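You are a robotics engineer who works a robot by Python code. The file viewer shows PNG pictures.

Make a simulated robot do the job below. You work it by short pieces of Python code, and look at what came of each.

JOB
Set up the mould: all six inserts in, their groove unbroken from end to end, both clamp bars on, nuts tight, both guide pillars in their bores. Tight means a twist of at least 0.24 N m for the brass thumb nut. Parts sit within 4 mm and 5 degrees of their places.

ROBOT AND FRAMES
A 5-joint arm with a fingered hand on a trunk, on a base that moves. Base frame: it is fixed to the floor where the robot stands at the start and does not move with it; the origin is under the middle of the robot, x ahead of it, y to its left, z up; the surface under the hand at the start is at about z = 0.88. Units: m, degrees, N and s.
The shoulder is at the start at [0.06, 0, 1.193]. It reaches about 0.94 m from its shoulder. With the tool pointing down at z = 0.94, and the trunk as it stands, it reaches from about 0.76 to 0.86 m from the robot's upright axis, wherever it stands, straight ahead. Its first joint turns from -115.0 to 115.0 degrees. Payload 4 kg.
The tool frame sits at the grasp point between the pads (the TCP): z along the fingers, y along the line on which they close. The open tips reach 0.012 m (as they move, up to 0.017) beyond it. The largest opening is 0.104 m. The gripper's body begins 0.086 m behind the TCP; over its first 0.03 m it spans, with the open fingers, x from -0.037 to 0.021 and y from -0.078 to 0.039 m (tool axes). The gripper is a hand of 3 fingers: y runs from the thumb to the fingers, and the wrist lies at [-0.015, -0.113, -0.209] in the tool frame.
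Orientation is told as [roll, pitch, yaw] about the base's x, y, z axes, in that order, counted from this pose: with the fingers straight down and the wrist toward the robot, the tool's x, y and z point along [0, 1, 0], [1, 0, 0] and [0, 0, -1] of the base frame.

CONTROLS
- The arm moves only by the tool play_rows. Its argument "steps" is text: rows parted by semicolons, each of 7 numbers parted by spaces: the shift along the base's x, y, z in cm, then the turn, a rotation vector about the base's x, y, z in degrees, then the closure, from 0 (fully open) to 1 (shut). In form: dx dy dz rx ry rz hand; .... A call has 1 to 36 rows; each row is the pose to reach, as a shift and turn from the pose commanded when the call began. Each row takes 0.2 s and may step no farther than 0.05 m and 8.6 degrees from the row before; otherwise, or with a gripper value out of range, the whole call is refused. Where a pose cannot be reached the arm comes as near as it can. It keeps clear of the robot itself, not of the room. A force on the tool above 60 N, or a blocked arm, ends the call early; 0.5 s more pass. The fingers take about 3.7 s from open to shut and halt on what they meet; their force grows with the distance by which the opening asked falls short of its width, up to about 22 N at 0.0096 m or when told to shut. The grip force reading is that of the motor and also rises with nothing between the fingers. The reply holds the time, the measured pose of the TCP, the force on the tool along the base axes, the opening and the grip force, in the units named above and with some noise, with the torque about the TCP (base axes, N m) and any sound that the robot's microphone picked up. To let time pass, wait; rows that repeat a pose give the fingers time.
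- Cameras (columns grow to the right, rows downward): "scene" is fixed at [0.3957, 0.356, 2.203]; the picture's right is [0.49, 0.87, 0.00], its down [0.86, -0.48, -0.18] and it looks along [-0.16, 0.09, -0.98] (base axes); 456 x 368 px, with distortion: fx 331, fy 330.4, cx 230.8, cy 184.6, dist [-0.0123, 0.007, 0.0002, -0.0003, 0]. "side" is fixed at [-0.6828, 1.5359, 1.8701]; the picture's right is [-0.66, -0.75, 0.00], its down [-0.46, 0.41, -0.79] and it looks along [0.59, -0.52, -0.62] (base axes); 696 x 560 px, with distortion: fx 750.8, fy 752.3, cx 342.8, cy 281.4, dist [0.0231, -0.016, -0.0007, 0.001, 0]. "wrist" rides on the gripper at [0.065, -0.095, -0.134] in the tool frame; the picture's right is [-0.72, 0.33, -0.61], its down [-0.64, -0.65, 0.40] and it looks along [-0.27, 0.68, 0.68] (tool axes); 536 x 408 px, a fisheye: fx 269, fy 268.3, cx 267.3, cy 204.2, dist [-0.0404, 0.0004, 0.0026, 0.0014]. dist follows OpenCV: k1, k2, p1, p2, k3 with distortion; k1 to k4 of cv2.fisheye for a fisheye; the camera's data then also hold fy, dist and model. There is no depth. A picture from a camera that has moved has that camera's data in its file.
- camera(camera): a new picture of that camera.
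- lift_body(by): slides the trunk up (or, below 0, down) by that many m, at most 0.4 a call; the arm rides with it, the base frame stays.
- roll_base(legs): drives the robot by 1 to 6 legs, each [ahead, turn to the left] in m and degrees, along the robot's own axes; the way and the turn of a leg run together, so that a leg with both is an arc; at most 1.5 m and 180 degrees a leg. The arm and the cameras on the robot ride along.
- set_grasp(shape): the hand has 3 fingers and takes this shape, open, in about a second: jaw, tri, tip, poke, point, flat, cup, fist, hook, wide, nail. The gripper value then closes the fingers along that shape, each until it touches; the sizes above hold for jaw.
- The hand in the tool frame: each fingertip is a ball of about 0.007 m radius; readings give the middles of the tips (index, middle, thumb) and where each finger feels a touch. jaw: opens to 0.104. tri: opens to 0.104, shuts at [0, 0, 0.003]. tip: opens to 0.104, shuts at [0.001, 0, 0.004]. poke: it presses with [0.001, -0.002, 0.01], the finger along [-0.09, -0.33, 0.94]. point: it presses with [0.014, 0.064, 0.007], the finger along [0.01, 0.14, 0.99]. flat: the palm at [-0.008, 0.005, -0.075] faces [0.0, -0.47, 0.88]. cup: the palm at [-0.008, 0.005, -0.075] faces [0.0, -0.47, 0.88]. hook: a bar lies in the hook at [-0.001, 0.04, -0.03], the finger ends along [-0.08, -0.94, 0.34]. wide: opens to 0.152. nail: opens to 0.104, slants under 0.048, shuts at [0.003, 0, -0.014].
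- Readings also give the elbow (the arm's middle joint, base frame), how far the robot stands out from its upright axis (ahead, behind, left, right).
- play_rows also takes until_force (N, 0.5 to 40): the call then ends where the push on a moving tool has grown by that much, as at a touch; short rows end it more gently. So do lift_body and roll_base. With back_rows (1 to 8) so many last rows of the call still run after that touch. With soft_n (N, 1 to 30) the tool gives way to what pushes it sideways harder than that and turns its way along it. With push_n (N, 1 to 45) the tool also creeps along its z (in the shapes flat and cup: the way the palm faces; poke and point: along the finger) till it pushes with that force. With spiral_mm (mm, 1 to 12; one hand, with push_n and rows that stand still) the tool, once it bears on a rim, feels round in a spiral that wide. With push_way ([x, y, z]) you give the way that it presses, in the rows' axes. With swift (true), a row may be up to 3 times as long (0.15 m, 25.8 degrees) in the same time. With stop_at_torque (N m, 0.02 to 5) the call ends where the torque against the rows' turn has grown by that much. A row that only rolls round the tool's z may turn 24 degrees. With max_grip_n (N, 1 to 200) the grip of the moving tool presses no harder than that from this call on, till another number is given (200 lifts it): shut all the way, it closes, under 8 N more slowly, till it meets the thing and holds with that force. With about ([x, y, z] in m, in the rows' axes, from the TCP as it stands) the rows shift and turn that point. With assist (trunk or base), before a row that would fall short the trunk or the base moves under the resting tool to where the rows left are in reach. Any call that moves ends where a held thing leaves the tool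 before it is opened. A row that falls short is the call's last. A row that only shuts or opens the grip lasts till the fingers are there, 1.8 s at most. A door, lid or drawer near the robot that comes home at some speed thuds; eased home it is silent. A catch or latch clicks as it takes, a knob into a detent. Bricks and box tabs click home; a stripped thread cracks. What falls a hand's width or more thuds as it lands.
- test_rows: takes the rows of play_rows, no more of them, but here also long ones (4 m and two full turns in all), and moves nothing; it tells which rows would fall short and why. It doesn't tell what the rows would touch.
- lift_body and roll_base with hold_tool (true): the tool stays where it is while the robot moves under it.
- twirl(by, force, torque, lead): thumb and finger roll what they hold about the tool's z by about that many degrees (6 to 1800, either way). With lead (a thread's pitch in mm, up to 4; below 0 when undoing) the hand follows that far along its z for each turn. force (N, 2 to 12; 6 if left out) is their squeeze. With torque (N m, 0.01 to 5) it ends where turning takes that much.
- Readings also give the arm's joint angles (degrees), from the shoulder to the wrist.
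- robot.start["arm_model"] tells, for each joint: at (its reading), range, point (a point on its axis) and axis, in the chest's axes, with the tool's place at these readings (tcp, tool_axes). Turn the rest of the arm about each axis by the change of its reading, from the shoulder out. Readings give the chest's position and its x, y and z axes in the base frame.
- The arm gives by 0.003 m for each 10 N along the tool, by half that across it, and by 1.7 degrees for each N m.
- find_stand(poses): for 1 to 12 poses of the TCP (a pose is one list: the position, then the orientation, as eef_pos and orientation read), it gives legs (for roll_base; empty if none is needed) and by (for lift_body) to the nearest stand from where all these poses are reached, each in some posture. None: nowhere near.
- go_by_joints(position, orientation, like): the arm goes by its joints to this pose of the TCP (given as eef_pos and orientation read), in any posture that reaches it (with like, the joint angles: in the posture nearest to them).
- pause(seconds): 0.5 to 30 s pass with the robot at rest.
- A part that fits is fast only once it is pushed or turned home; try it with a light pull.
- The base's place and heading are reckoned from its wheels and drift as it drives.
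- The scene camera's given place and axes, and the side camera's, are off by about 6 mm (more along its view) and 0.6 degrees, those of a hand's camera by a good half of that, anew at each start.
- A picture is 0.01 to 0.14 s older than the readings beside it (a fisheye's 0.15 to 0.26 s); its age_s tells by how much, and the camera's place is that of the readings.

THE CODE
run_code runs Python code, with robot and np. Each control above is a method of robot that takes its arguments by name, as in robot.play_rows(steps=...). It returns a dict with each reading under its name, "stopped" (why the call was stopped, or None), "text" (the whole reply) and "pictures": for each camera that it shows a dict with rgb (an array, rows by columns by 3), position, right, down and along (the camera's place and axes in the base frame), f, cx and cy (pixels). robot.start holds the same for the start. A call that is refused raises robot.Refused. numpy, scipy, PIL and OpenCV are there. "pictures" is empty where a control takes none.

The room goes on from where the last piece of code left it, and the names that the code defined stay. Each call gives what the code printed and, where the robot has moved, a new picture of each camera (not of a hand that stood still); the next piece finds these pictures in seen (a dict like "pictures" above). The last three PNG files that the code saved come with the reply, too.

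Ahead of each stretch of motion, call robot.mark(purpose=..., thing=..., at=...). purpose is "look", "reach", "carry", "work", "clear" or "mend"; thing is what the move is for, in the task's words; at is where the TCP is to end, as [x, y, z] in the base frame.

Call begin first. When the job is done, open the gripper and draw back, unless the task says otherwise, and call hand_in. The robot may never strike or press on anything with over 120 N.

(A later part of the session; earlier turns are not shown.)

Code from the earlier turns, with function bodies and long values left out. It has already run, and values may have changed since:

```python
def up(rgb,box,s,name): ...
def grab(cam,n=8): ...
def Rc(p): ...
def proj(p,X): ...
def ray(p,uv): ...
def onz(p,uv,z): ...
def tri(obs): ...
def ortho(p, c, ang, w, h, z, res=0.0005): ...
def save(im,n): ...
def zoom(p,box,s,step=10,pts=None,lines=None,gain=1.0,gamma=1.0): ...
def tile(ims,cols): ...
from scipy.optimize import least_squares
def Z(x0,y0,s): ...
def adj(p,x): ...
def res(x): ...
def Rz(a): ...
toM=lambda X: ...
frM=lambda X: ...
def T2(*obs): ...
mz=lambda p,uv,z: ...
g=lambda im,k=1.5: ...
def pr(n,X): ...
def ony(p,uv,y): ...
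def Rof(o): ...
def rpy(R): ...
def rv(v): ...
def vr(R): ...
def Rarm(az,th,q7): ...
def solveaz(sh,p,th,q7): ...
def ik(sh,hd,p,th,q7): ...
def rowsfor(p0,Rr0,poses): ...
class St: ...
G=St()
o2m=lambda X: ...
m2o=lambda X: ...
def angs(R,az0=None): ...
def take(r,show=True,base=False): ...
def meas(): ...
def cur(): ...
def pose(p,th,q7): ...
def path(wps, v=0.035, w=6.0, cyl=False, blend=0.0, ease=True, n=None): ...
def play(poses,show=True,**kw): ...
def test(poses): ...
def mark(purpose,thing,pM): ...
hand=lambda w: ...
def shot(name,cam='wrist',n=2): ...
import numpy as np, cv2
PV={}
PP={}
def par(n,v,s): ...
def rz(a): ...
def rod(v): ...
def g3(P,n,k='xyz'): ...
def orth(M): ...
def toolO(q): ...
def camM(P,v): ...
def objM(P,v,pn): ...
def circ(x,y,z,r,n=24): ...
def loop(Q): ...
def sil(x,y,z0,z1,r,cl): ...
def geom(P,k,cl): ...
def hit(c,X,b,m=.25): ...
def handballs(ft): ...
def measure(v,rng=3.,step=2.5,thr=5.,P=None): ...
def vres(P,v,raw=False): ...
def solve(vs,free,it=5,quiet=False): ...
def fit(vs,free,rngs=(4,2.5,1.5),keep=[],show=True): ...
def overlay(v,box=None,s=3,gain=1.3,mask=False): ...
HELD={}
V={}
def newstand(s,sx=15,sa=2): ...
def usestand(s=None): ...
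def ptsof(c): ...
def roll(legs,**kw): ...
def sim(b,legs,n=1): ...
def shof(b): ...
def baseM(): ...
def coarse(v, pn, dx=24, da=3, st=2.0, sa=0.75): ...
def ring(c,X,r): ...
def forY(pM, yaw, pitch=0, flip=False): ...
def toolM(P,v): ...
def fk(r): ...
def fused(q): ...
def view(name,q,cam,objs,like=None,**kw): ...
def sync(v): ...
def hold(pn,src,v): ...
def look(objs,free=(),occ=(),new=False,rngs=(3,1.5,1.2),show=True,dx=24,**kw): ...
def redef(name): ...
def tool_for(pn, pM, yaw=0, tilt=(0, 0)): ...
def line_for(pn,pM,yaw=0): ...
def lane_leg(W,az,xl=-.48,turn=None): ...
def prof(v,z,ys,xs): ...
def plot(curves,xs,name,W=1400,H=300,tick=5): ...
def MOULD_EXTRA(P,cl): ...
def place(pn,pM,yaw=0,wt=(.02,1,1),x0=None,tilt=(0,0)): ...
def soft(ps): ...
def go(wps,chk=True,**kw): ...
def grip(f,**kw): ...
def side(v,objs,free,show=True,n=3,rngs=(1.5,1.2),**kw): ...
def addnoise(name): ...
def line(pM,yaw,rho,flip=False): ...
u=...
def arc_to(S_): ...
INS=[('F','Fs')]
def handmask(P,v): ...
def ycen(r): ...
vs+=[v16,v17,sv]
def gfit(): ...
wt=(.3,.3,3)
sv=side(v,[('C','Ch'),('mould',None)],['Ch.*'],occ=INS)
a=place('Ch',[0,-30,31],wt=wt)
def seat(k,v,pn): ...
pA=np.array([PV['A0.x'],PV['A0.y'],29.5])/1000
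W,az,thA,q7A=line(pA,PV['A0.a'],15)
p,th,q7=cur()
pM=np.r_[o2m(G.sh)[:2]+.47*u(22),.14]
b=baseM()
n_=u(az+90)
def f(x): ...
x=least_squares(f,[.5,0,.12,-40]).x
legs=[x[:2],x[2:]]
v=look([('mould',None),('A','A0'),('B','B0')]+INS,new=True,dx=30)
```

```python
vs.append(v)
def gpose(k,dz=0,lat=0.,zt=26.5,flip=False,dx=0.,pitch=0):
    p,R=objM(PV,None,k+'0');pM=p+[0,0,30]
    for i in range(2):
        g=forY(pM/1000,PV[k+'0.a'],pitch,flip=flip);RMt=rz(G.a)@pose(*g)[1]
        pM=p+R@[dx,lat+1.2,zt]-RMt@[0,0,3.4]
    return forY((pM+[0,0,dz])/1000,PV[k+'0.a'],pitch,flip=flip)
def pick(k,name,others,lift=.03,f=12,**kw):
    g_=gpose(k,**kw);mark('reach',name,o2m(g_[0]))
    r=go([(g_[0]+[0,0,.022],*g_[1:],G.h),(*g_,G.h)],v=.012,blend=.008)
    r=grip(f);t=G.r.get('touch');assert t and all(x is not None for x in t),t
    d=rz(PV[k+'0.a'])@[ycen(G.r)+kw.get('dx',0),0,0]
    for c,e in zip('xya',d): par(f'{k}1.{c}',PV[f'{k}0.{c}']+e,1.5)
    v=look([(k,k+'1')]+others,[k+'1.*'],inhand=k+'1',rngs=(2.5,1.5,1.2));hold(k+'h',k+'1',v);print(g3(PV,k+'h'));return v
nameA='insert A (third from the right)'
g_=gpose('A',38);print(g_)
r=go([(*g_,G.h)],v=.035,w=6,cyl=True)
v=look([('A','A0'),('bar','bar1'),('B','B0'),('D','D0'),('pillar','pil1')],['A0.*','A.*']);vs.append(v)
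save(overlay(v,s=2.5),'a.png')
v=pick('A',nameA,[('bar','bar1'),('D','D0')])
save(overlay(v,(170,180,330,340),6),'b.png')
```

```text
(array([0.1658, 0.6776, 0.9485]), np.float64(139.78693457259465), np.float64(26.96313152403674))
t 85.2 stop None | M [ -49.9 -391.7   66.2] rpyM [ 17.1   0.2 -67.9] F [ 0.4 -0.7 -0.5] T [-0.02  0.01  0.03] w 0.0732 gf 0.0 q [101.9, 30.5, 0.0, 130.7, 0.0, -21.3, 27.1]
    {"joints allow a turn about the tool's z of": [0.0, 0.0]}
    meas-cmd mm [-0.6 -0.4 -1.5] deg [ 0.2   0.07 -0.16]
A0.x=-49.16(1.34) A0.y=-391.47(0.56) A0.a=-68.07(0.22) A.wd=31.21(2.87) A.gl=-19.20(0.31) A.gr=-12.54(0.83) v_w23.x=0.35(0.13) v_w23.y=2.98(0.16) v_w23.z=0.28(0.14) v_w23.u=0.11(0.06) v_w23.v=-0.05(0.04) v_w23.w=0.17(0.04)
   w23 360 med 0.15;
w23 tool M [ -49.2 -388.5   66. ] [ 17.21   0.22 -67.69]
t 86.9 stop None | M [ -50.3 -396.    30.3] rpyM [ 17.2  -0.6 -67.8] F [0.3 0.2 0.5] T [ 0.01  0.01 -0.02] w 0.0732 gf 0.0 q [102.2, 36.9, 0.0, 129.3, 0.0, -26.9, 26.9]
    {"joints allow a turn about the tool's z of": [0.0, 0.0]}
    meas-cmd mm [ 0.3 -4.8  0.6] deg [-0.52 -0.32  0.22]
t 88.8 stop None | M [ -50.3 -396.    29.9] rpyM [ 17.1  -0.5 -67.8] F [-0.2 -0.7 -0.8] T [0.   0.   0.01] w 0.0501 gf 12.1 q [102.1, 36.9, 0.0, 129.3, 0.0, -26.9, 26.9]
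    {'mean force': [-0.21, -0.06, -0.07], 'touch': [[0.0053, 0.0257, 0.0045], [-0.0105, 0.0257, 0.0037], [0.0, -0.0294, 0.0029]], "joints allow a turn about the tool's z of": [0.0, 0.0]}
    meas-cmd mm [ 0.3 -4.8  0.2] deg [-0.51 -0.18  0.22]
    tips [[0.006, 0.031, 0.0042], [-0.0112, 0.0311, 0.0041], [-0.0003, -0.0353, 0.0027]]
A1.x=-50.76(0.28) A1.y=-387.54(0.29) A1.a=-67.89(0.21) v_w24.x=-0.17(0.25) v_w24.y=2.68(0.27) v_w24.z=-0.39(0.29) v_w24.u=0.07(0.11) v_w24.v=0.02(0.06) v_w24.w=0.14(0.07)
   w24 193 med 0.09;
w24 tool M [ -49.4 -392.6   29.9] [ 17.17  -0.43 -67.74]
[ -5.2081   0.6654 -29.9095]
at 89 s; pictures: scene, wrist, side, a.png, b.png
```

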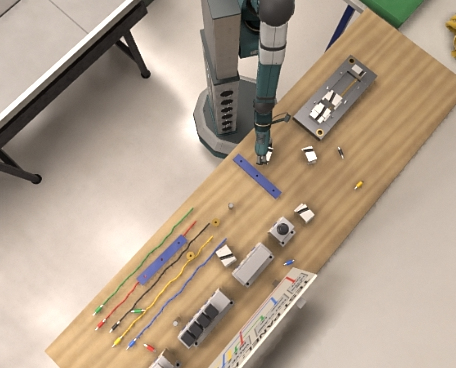

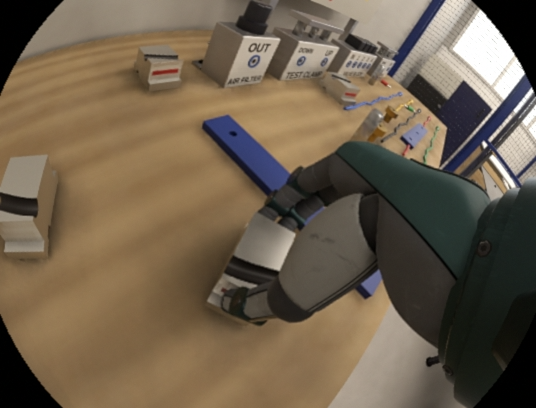

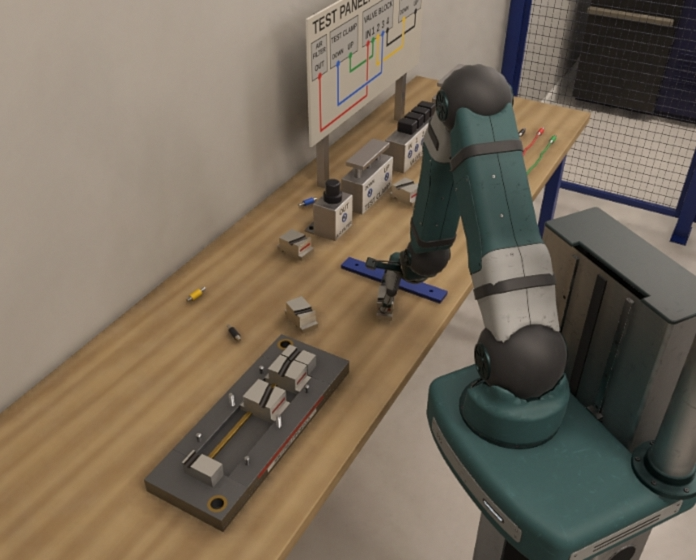

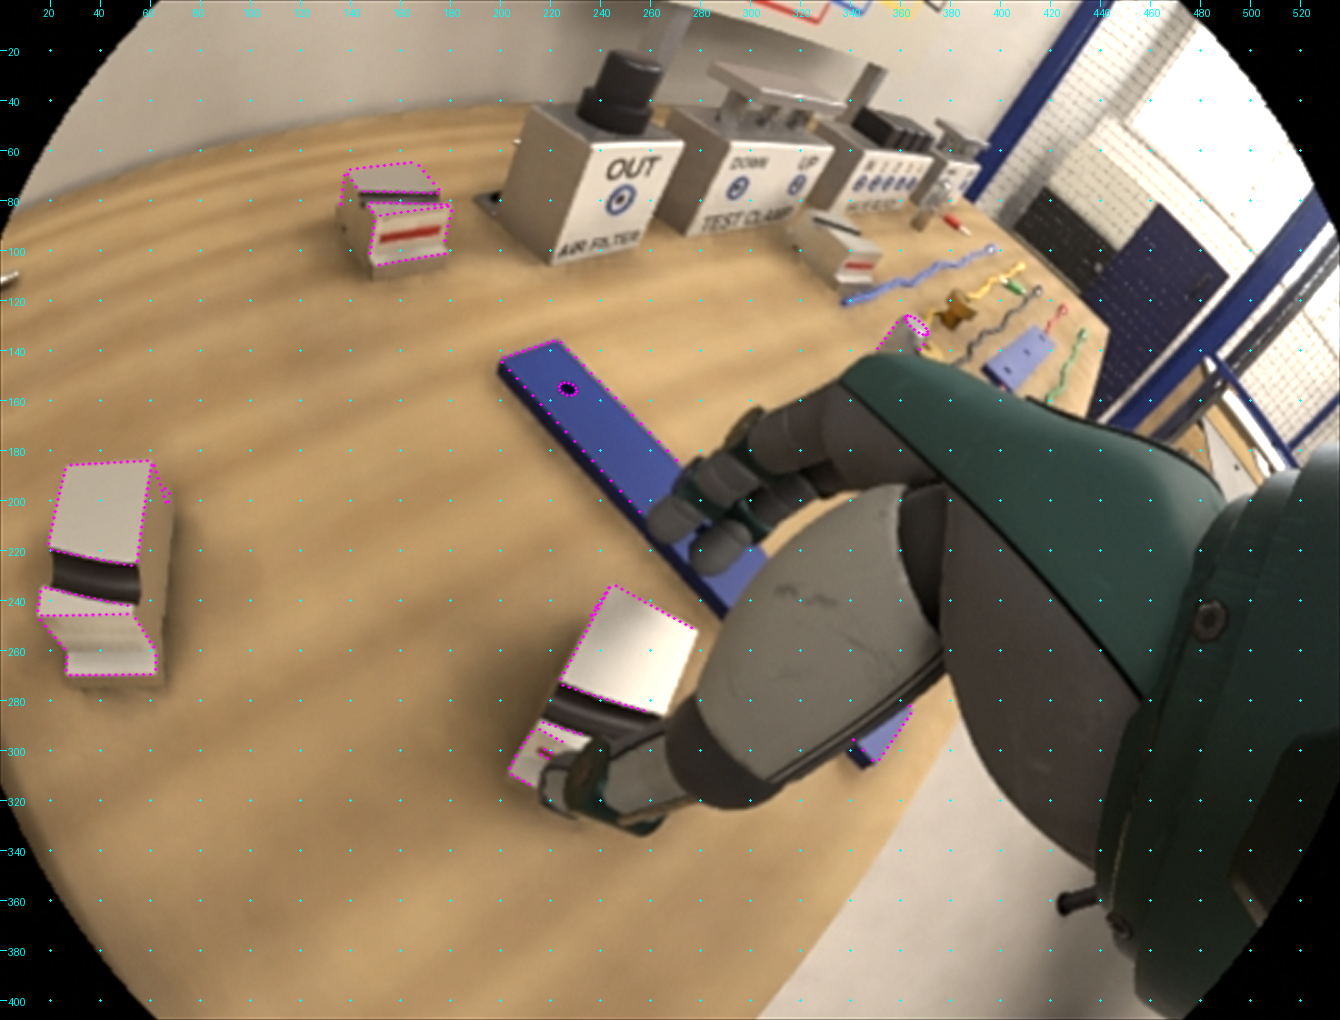

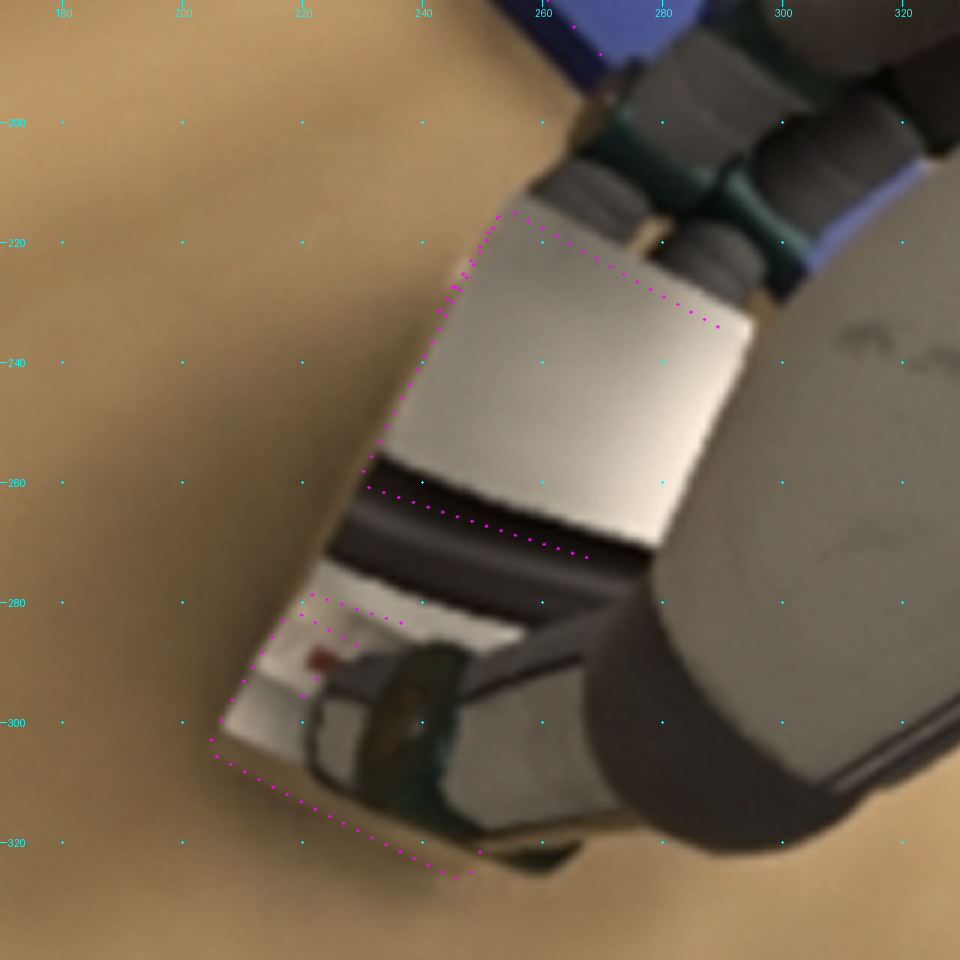

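```python
PV['A.wd']=32.2
def look(objs,free=(),occ=(),new=False,rngs=(3,1.5,1.2),show=True,dx=24,**kw):
    G.n+=1;nm=f'w{G.n}'
    if new: newstand('s'+nm)
    v=view(nm,shot(nm),'wrist',objs,occ=list(occ),**kw)
    if new: coarse(v,G.stand,dx=dx)
    else:
        d=o2m(G.cmd[0])*1000-toolM(PV,v)[0]
        if G.r['stopped'] or getattr(G,'lost',False): d=g3(PV,'v_'+G.v['name'])
        for c,e in zip('xyz',d): par(f'v_{nm}.{c}',e,1.5)
    fit([v],[f'v_{nm}.*']+([G.stand+'.*'] if new else [])+list(free),rngs,show=show);sync(v);G.v=v;G.lost=False
    p,R=toolM(PV,v);print(nm,'tool M',np.round(p,1),np.round(rpy(R),2))
    for k,pn in objs:
        if pn in HELD: p,R=objM(PV,v,pn);print('   held',pn,np.round(p,2),np.round(vr(R),2))
    return v
def regrab(k,v):
    p,R=toolM(PV,v);ex=rz(PV[k+'0.a'])[:,0];o=g3(PV,k+'0');d=ex*((p+R[:,1]*ycen(v['pic']['r'])-o)@ex)
    for c,e in zip('xya',d): par(f'{k}1.{c}',PV[f'{k}0.{c}']+e,1.5)
    fit([v],[k+'1.*',f"v_{v['name']}.*"],(2,1.2));sync(v);hold(k+'h',k+'1',v);print(g3(PV,k+'h'))
def pick(k,name,others,f=12,**kw):
    g_=gpose(k,**kw);mark('reach',name,o2m(g_[0]))
    r=go([(g_[0]+[0,0,.022],*g_[1:],G.h),(*g_,G.h)],v=.012,blend=.008)
    r=grip(f);t=G.r.get('touch');assert t and all(x is not None for x in t),t
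    for c in 'xya': par(f'{k}1.{c}',PV[f'{k}0.{c}'],1.5)
    v=look([(k,k+'1')]+others,[k+'1.*'],inhand=k+'1',show=False);regrab(k,v);return v
regrab('A',v);save(overlay(v,(170,180,330,340),5),'a.png')
W,az,th_,q7_=line_for('Ah',[0,-20,18]);print(W,az,th_,q7_)
b=baseM();n_=u(az+90)
def f(x):
    e=sim(b,[x])[-1];return [(shof(e)-W)@n_*1000,(e[2]-88)]
legs=[least_squares(f,[-.3,30]).x];print(legs,sim(b,legs))
assert abs(PV['Ah.x']-ycen(G.r))<1
p,th,q7=cur();mark('carry',nameA,[0,-.021,.048])
r=go([(p+[0,0,.05],th,q7,1),(m2o(np.r_[o2m(G.sh)[:2]+.52*u(-12),.125]),th,q7,1)],v=.03,w=4,blend=.03,cyl=True);print(G.r['fingertips'])
if not r['stopped']:
    r=roll(legs);print(G.r['fingertips'])
    v=look([('mould',None),('A','Ah')]+INS,['Ah.*'],new=True,dx=20);print(baseM(),o2m(G.sh))
    save(overlay(v,s=2.5),'b.png');print(place('Ah',[0,-20,18]),G.err)
```

```text
A1.x=-50.04(0.27) A1.y=-390.84(0.23) A1.a=-67.75(0.18) v_w24.x=-0.22(0.25) v_w24.y=2.72(0.25) v_w24.z=-0.50(0.24) v_w24.u=0.01(0.10) v_w24.v=0.01(0.06) v_w24.w=0.14(0.07)
   w24 229 med 0.08;
[ -1.8217   0.1268 -29.7992]
[-0.1133 -0.0964] 21.17124007178979 139.27609289391665 26.873507823008232
[array([-0.2136, 32.5692])] [[-0.5062 -0.3077 88.    ]]
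t 92.0 stop None | M [ 102.6 -168.5  128.2] rpyM [ 17.2  -0.3 -36.5] F [-0.5  0.3 -1.4] T [-0.04  0.   -0.04] w 0.0494 gf 11.9 q [70.8, 23.7, 0.0, 125.3, 0.0, -9.6, 27.0]
    {'touch': [[0.0062, 0.0264, 0.004], [-0.0107, 0.0258, 0.0043], [-0.0003, -0.0304, 0.0033]], "joints allow a turn about the tool's z of": [0.0, 0.0]}
    meas-cmd mm [ 0.7 -2.2  3.2] deg [ 0.11  0.17 -0.13]
[[0.0054, 0.0293, 0.004], [-0.0112, 0.0311, 0.0041], [-0.0003, -0.0353, 0.0027]]
t 94.6 stop None | M [-16.1 -64.1 128.5] rpyM [17.3 -0.4 -4.2] F [ 0.4  0.3 -2. ] T [ 0.01 -0.03  0.  ] w 0.0486 gf 12.1 q [70.7, 23.7, 0.0, 125.3, 0.0, -9.5, 27.1]
    {'touch': [[0.0062, 0.0259, 0.0037], [-0.0106, 0.0263, 0.0038], [0.0012, -0.03, 0.0026]]}
    base M [-0.506 -0.305 87.821] shoulder M [-0.503 -0.245  0.312]
[[0.0054, 0.0293, 0.004], [-0.0112, 0.0311, 0.0041], [0.0007, -0.0349, 0.0029]]
coarse sw25 [ 0.59  0.   -2.    0.  ]
Ah.x=-2.63(0.17) Ah.y=-0.43(0.09) Ah.z=-29.84(0.28) Ah.u=-1.39(0.19) Ah.v=0.55(0.19) Ah.a=-1.14(0.15) sw25.x=-15.96(0.91) sw25.y=-65.96(0.91) sw25.a=-18.67(0.13) sw25.z=-0.09(0.28) v_w25.x=0.00(0.90) v_w25.y=-0.01(0.90) v_w25.z=-0.80(0.30) v_w25.u=-0.03(0.04) v_w25.v=0.03(0.07) v_w25.w=0.00(0.13)
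   w25 699 med 0.16;
w25 tool M [-15.4 -65.8 127.5] [17.19 -0.34 -4.18]
   held Ah [-18.14 -65.98  97.63] [-1.33  0.74 -5.33]
[-0.5053 -0.3073 87.8956] [-0.5031 -0.2473  0.312 ]
(array([0.0943, 1.0485, 0.9287]), np.float64(139.06101072856134), np.float64(25.53538621005163)) [-2.1296 -0.0003 -0.0007]
at 95 s; pictures: scene, wrist, side, a.png, b.png
```

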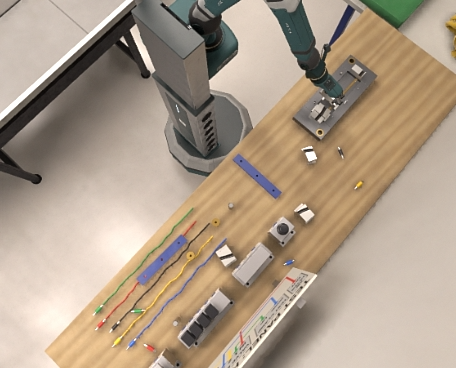

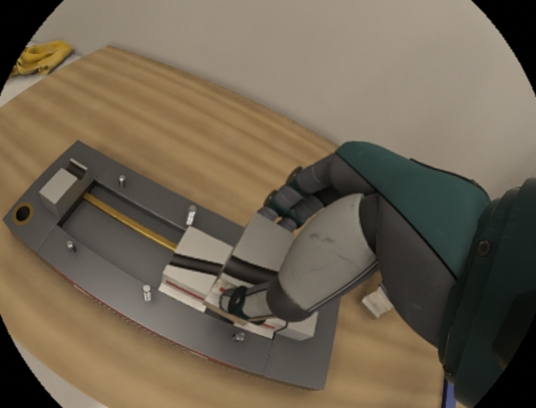

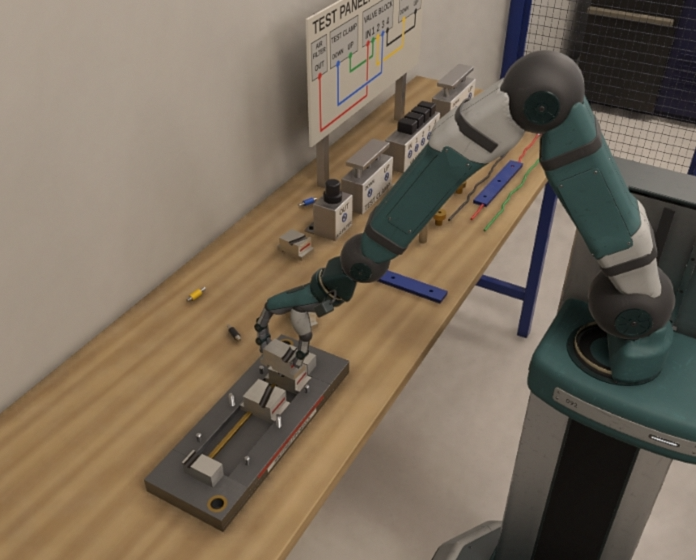

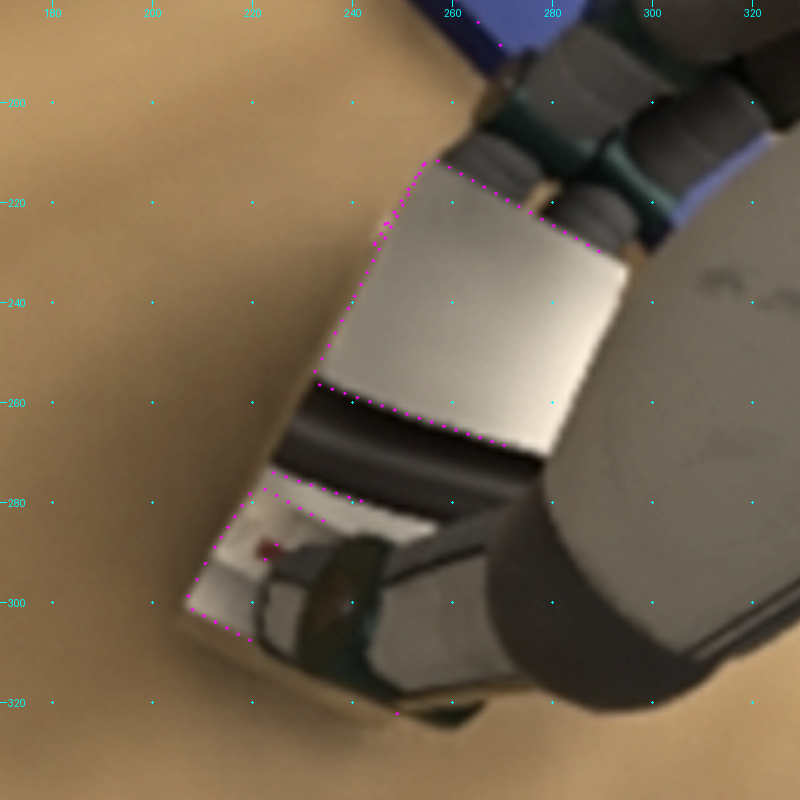

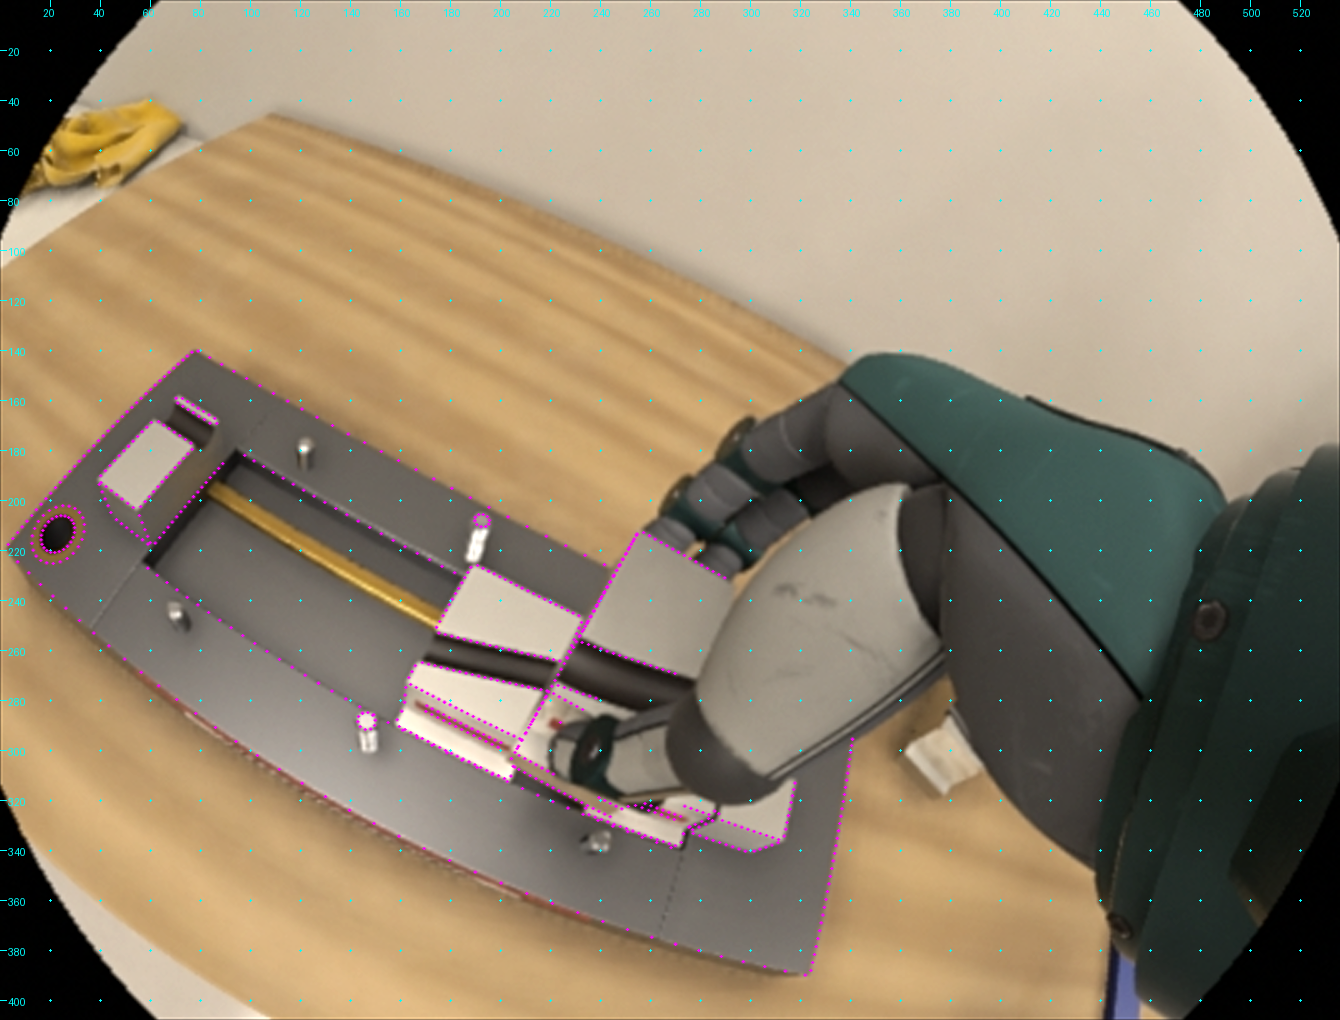

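```python
a=place('Ah',[0,21,88]);b=place('Ah',[0,20,45]);c=place('Ah',[0,15,34])
r=go([(*a,1),(*b,1),(*c,1)],v=.016,w=4,blend=.015);print(G.r['fingertips'])
v=look([('mould',None),('A','Ah')]+INS,['Ah.*'],show=False)
if not r['stopped']:
    mark('work','inserts C and F, slid to the right end of the pocket',[0,-.022,.063])
    a=place('Ah',[0,-17,33]);r=go([(*a,1)],v=.004,chk=False,until_force=7);print(G.r['fingertips'])
    PV['Cs.y']=o2m(G.cmd[0])[1]*1000-40;PP['Cs.y']=(PV['Cs.y'],10)
    v=look([('mould',None),('A','Ah')],['Ah.*'],show=False,occ=INS)
    sv=side(v,[('A','Ah'),('mould',None)]+INS,['Ah.*','Cs.*'])
    save(overlay(sv,(215,320,335,440),8,gain=1.6),'b.png')
```

```text
t 97.4 stop None | M [ 2.8 15.3 65.8] rpyM [19.2 -0.8  1.1] F [ 0.3  0.2 -1.4] T [ 0.01  0.03 -0.01] w 0.0486 gf 12.3 q [63.7, 37.8, 0.0, 115.8, 0.0, -15.4, 29.5]
    {'touch': [[0.0061, 0.0262, 0.0042], [-0.0118, 0.0258, 0.0034], [-0.0003, -0.0301, 0.0028]], "joints allow a turn about the tool's z of": [0.0, 0.0]}
    meas-cmd mm [0.2 1.  2. ] deg [-0.15  0.22  0.01]
[[0.0054, 0.0293, 0.004], [-0.0112, 0.0311, 0.0041], [0.0007, -0.0349, 0.0031]]
w26 tool M [ 2.1 14.1 64. ] [19.18 -0.87  1.04]
   held Ah [-0.52 14.42 34.32] [ 0.41  0.08 -0.21]
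t 99.8 stop None | M [  3.9 -14.1  62.5] rpyM [16.8 -1.1  1. ] F [ 0.2  0.5 -1.3] T [ 0.02 -0.02 -0.04] w 0.0486 gf 12.4 q [66.3, 36.9, 0.0, 117.5, 0.0, -15.5, 26.1]
    {'touch': [[0.0062, 0.0257, 0.0042], [-0.0109, 0.0255, 0.0043], [0.0, -0.0305, 0.0029]], "joints allow a turn about the tool's z of": [0.0, 0.0]}
    meas-cmd mm [ 0.7  2.2 -0.2] deg [ 0.34 -0.1  -0.26]
[[0.0054, 0.0293, 0.004], [-0.0112, 0.0311, 0.0041], [0.0007, -0.0349, 0.0031]]
w27 tool M [  2.8 -15.   62.1] [16.81 -1.07  1.05]
   held Ah [  0.33 -15.62  32.31] [-1.43 -0.19 -0.47]
Cs.x=0.12(0.60) Cs.y=-54.16(1.06) Cs.z=18.14(0.87) Cs.u=-0.25(0.95) Cs.v=-0.04(0.83) Cs.a=0.98(1.06) Ah.x=-2.71(0.15) Ah.y=-0.39(0.08) Ah.z=-29.84(0.22) Ah.u=-1.00(0.18) Ah.v=0.43(0.18) Ah.a=-1.53(0.13) v_w27.x=-1.14(0.05) v_w27.y=-0.15(0.09) v_w27.z=-1.17(0.06) v_w27.u=0.02(0.03) v_w27.v=0.03(0.06) v_w27.w=-0.00(0.02)
   w27 561 med 0.19;   sdw27 358 med 0.11;
   held (with side) Ah [  0.41 -15.54  32.18] [-1.35 -0.16 -0.5 ]
at 100 s; pictures: scene, wrist, side, b.png
```

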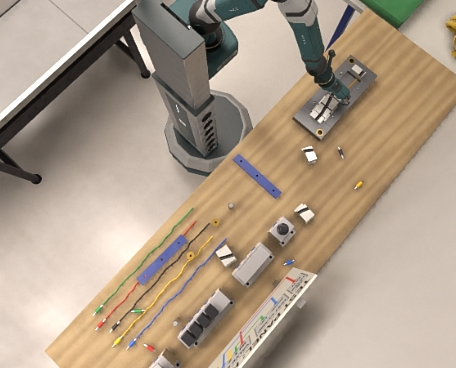

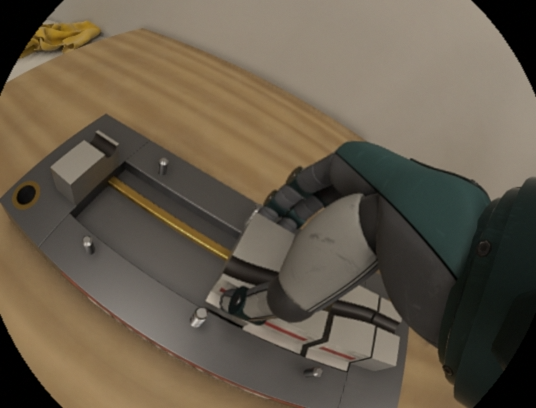

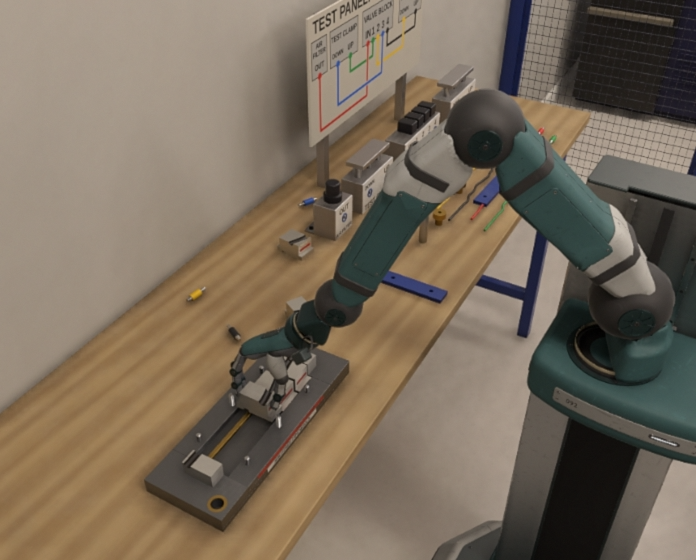

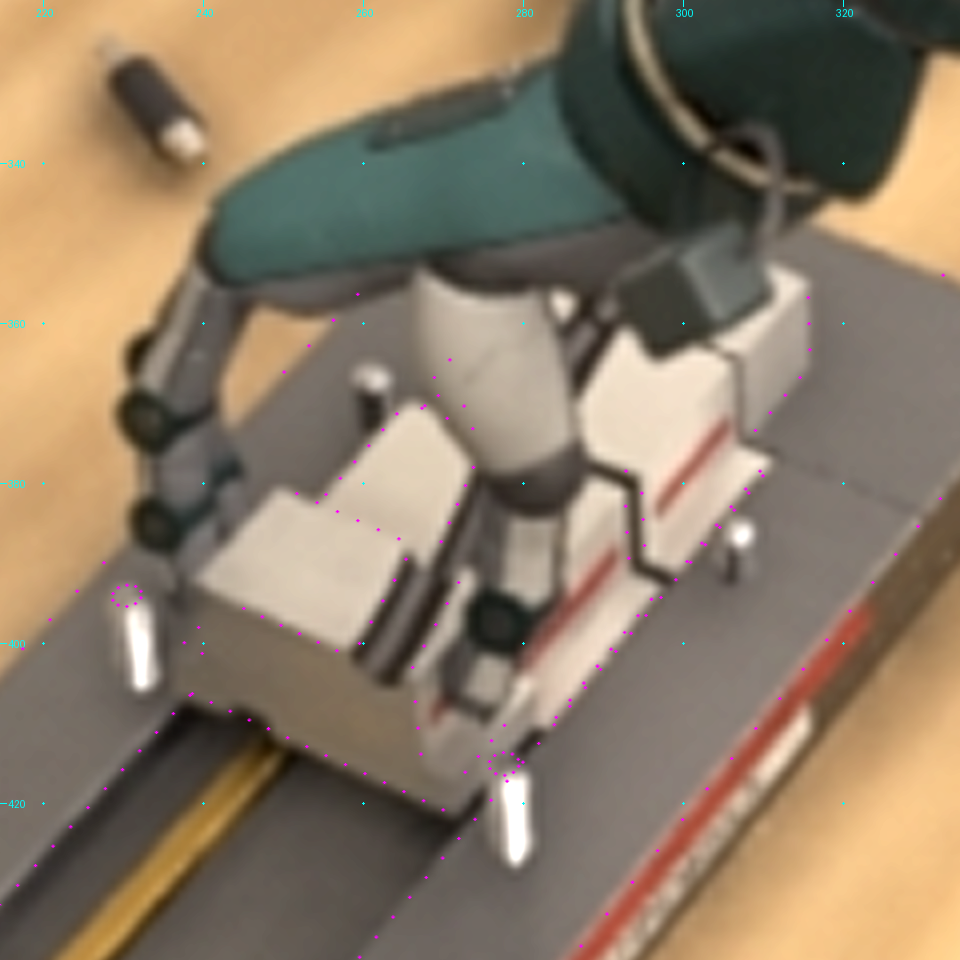

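```python
mark('carry',nameA,[0,-.022,.048])
a=place('Ah',[0,-19,30.5]);b=place('Ah',[0,-20,19.6]);c=place('Ah',[0,-25,19.2])
r=go([(*a,1),(*b,1),(*c,1)],v=.002,blend=.002,chk=False,until_force=5);print(G.r['fingertips'])
PV['Cs.y']=-61.5;PV['Fs.y']=-105;PV['Cs.a']=PV['Fs.a']=0;PP['Cs.y']=(-61.5,3)
v=look([('mould',None),('A','Ah')]+INS,['Ah.*','Cs.*','Fs.*'])
save(overlay(v,(170,180,420,400),5),'a.png')
```

```text
t 102.7 stop None | M [  3.4 -22.5  49.9] rpyM [15.4 -0.8  1.8] F [-2.5  4.3 -0.5] T [ 0.07  0.02 -0.03] w 0.0486 gf 12.1 q [67.0, 38.5, 0.0, 117.2, 0.0, -16.1, 24.2]
    {'touch': [[0.0068, 0.0241, 0.0036], [-0.0122, 0.0257, 0.004], [0.0006, -0.0304, 0.0033]], "joints allow a turn about the tool's z of": [0.0, 0.0]}
    meas-cmd mm [0.4 1.5 0.9] deg [-0.23 -0.02  0.25]
[[0.0071, 0.0299, 0.0033], [-0.0115, 0.0301, 0.0043], [0.0004, -0.0363, 0.003]]
Fs.x=0.32(0.23) Fs.y=-105.43(0.38) Fs.z=17.55(0.29) Fs.u=-1.16(0.56) Fs.v=-0.22(0.29) Fs.a=0.22(0.26) Cs.x=0.23(0.29) Cs.y=-62.64(0.80) Cs.z=17.62(0.81) Cs.u=0.24(0.93) Cs.v=-0.11(0.55) Cs.a=0.93(0.45) Ah.x=-2.87(0.32) Ah.y=0.40(0.09) Ah.z=-30.03(0.37) Ah.u=-0.79(0.19) Ah.v=0.41(0.26) Ah.a=-1.99(0.14) v_w28.x=-1.04(0.05) v_w28.y=-0.64(0.09) v_w28.z=-0.64(0.06) v_w28.u=-0.18(0.03) v_w28.v=0.03(0.06) v_w28.w=0.20(0.02)
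   w28 714 med 0.15;
w28 tool M [  2.7 -23.2  49.9] [15.24 -0.82  2.  ]
   held Ah [  0.04 -23.85  19.86] [-2.71 -0.02 -0.03]
at 103 s; pictures: scene, wrist, side, a.png
```

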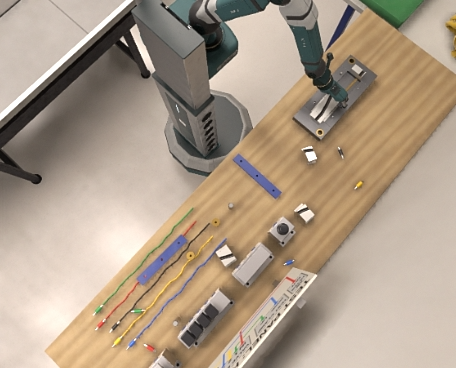

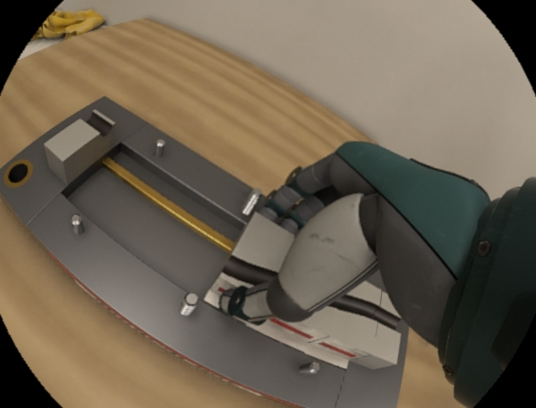

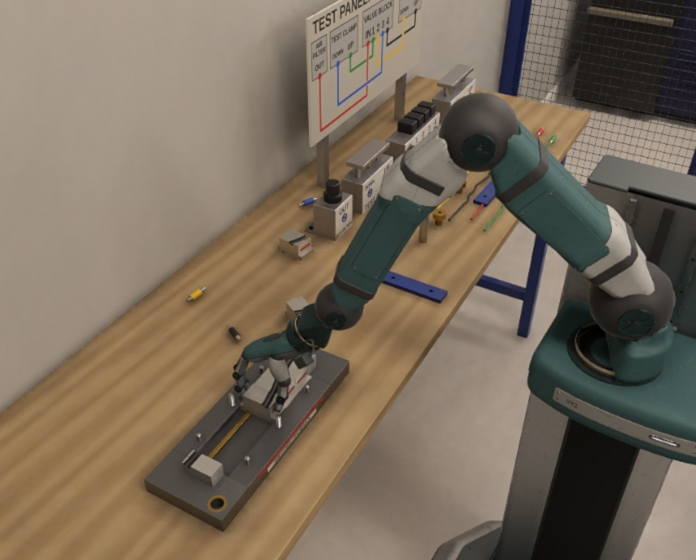

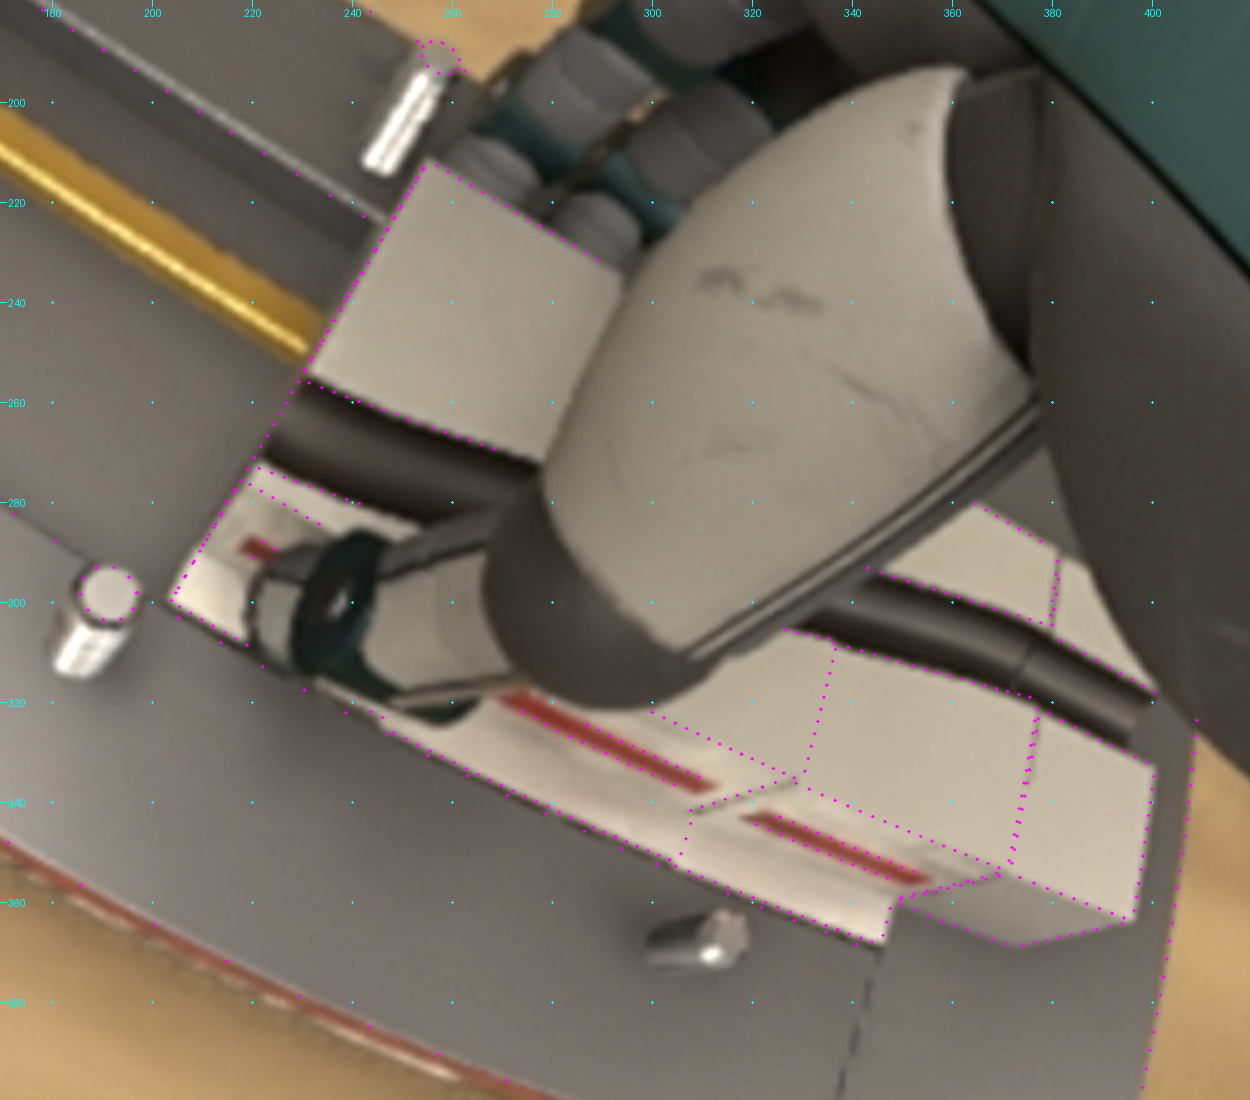

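```python
a=place('Ah',[-.3,-23.3,18.4]);seat('A',v,'Ah');INS.append(('A','As'))
ps=path([(*a,1)],n=2,ease=False);mark('clear',nameA,[0,-.03,.11])
r=play(ps+[(*ps[-1][:2],hand(.062))]);print(G.r['fingertips'])
nameD='insert D (fourth from the right)'
p,th,q7=cur();g_=gpose('D',38);print(g_)
mark('reach',nameD,o2m(g_[0]))
r=go([(m2o(o2m(p)+[0,-.006,.055]),th,q7,G.h),(g_[0]+[0,0,.04],*g_[1:],hand(.072)),(*g_,hand(.072))],v=.035,w=6,blend=.025)
v=look([('D','D0'),('bar','bar1'),('B','B0')],['D0.*']);vs.append(v)
sv=side(v,[('D','D0'),('mould',None)]+INS,['As.*','Cs.*','Fs.*'])
save(overlay(v,s=2.5),'a.png');save(overlay(sv,(215,320,335,440),8,gain=1.6),'b.png')
```

```text
t 103.9 stop None | M [  2.7 -23.2  48.9] rpyM [15.4 -0.9  1.8] F [ 0.8 -0.6 -0.1] T [ 0.01 -0.03 -0.01] w 0.0648 gf 0.1 q [67.0, 38.6, 0.0, 117.3, 0.0, -16.4, 24.2]
    {"joints allow a turn about the tool's z of": [0.0, 0.0]}
    meas-cmd mm [ 0.5 -0.4  0.5] deg [ 0.12 -0.05 -0.2 ]
[[0.0057, 0.0379, 0.0048], [-0.0107, 0.0378, 0.0044], [0.0002, -0.0404, 0.0031]]
(array([0.4458, 0.6899, 0.9487]), np.float64(142.29980152214137), np.float64(-12.844231816988774))
t 108.2 stop None | M [ 220.2 -470.    66.7] rpyM [-7.8 -0.1 -7.7] F [ 0.5 -0.4  0.7] T [-0.   -0.01  0.02] w 0.0725 gf 0.1 q [105.6, 63.7, 0.0, 57.6, 0.0, 21.0, -12.6]
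    {"joints allow a turn about the tool's z of": [0.0, 0.0]}
    meas-cmd mm [-0.8  1.3 -1.1] deg [ 0.03 -0.1  -0.14]
D0.x=220.18(1.49) D0.y=-474.20(1.49) D0.a=-7.27(0.20) v_w29.x=-0.22(1.48) v_w29.y=-1.46(1.48) v_w29.z=1.30(0.28) v_w29.u=-0.05(0.12) v_w29.v=0.08(0.11) v_w29.w=-0.00(0.13)
   w29 160 med 0.08;
w29 tool M [ 220.6 -471.5   68.6] [-7.78 -0.03 -7.67]
Fs.x=0.24(0.60) Fs.y=-103.63(1.23) Fs.z=18.07(0.86) Fs.u=-0.11(0.95) Fs.v=-0.28(0.69) Fs.a=-0.09(0.93) Cs.x=0.16(0.59) Cs.y=-61.58(1.39) Cs.z=18.16(0.85) Cs.u=-0.12(0.95) Cs.v=0.05(0.70) Cs.a=0.65(0.77) As.x=0.32(0.59) As.y=-22.42(0.96) As.z=18.18(0.87) As.u=-0.45(0.89) As.v=0.03(0.57) As.a=0.42(0.74) v_w29.x=-0.22(0.14) v_w29.y=-1.45(0.18) v_w29.z=1.32(0.28) v_w29.u=-0.05(0.12) v_w29.v=0.08(0.11) v_w29.w=0.00(0.10)
   w29 160 med 0.09;   sdw29 538 med 0.08;
at 108 s; pictures: scene, wrist, side, a.png, b.png
```

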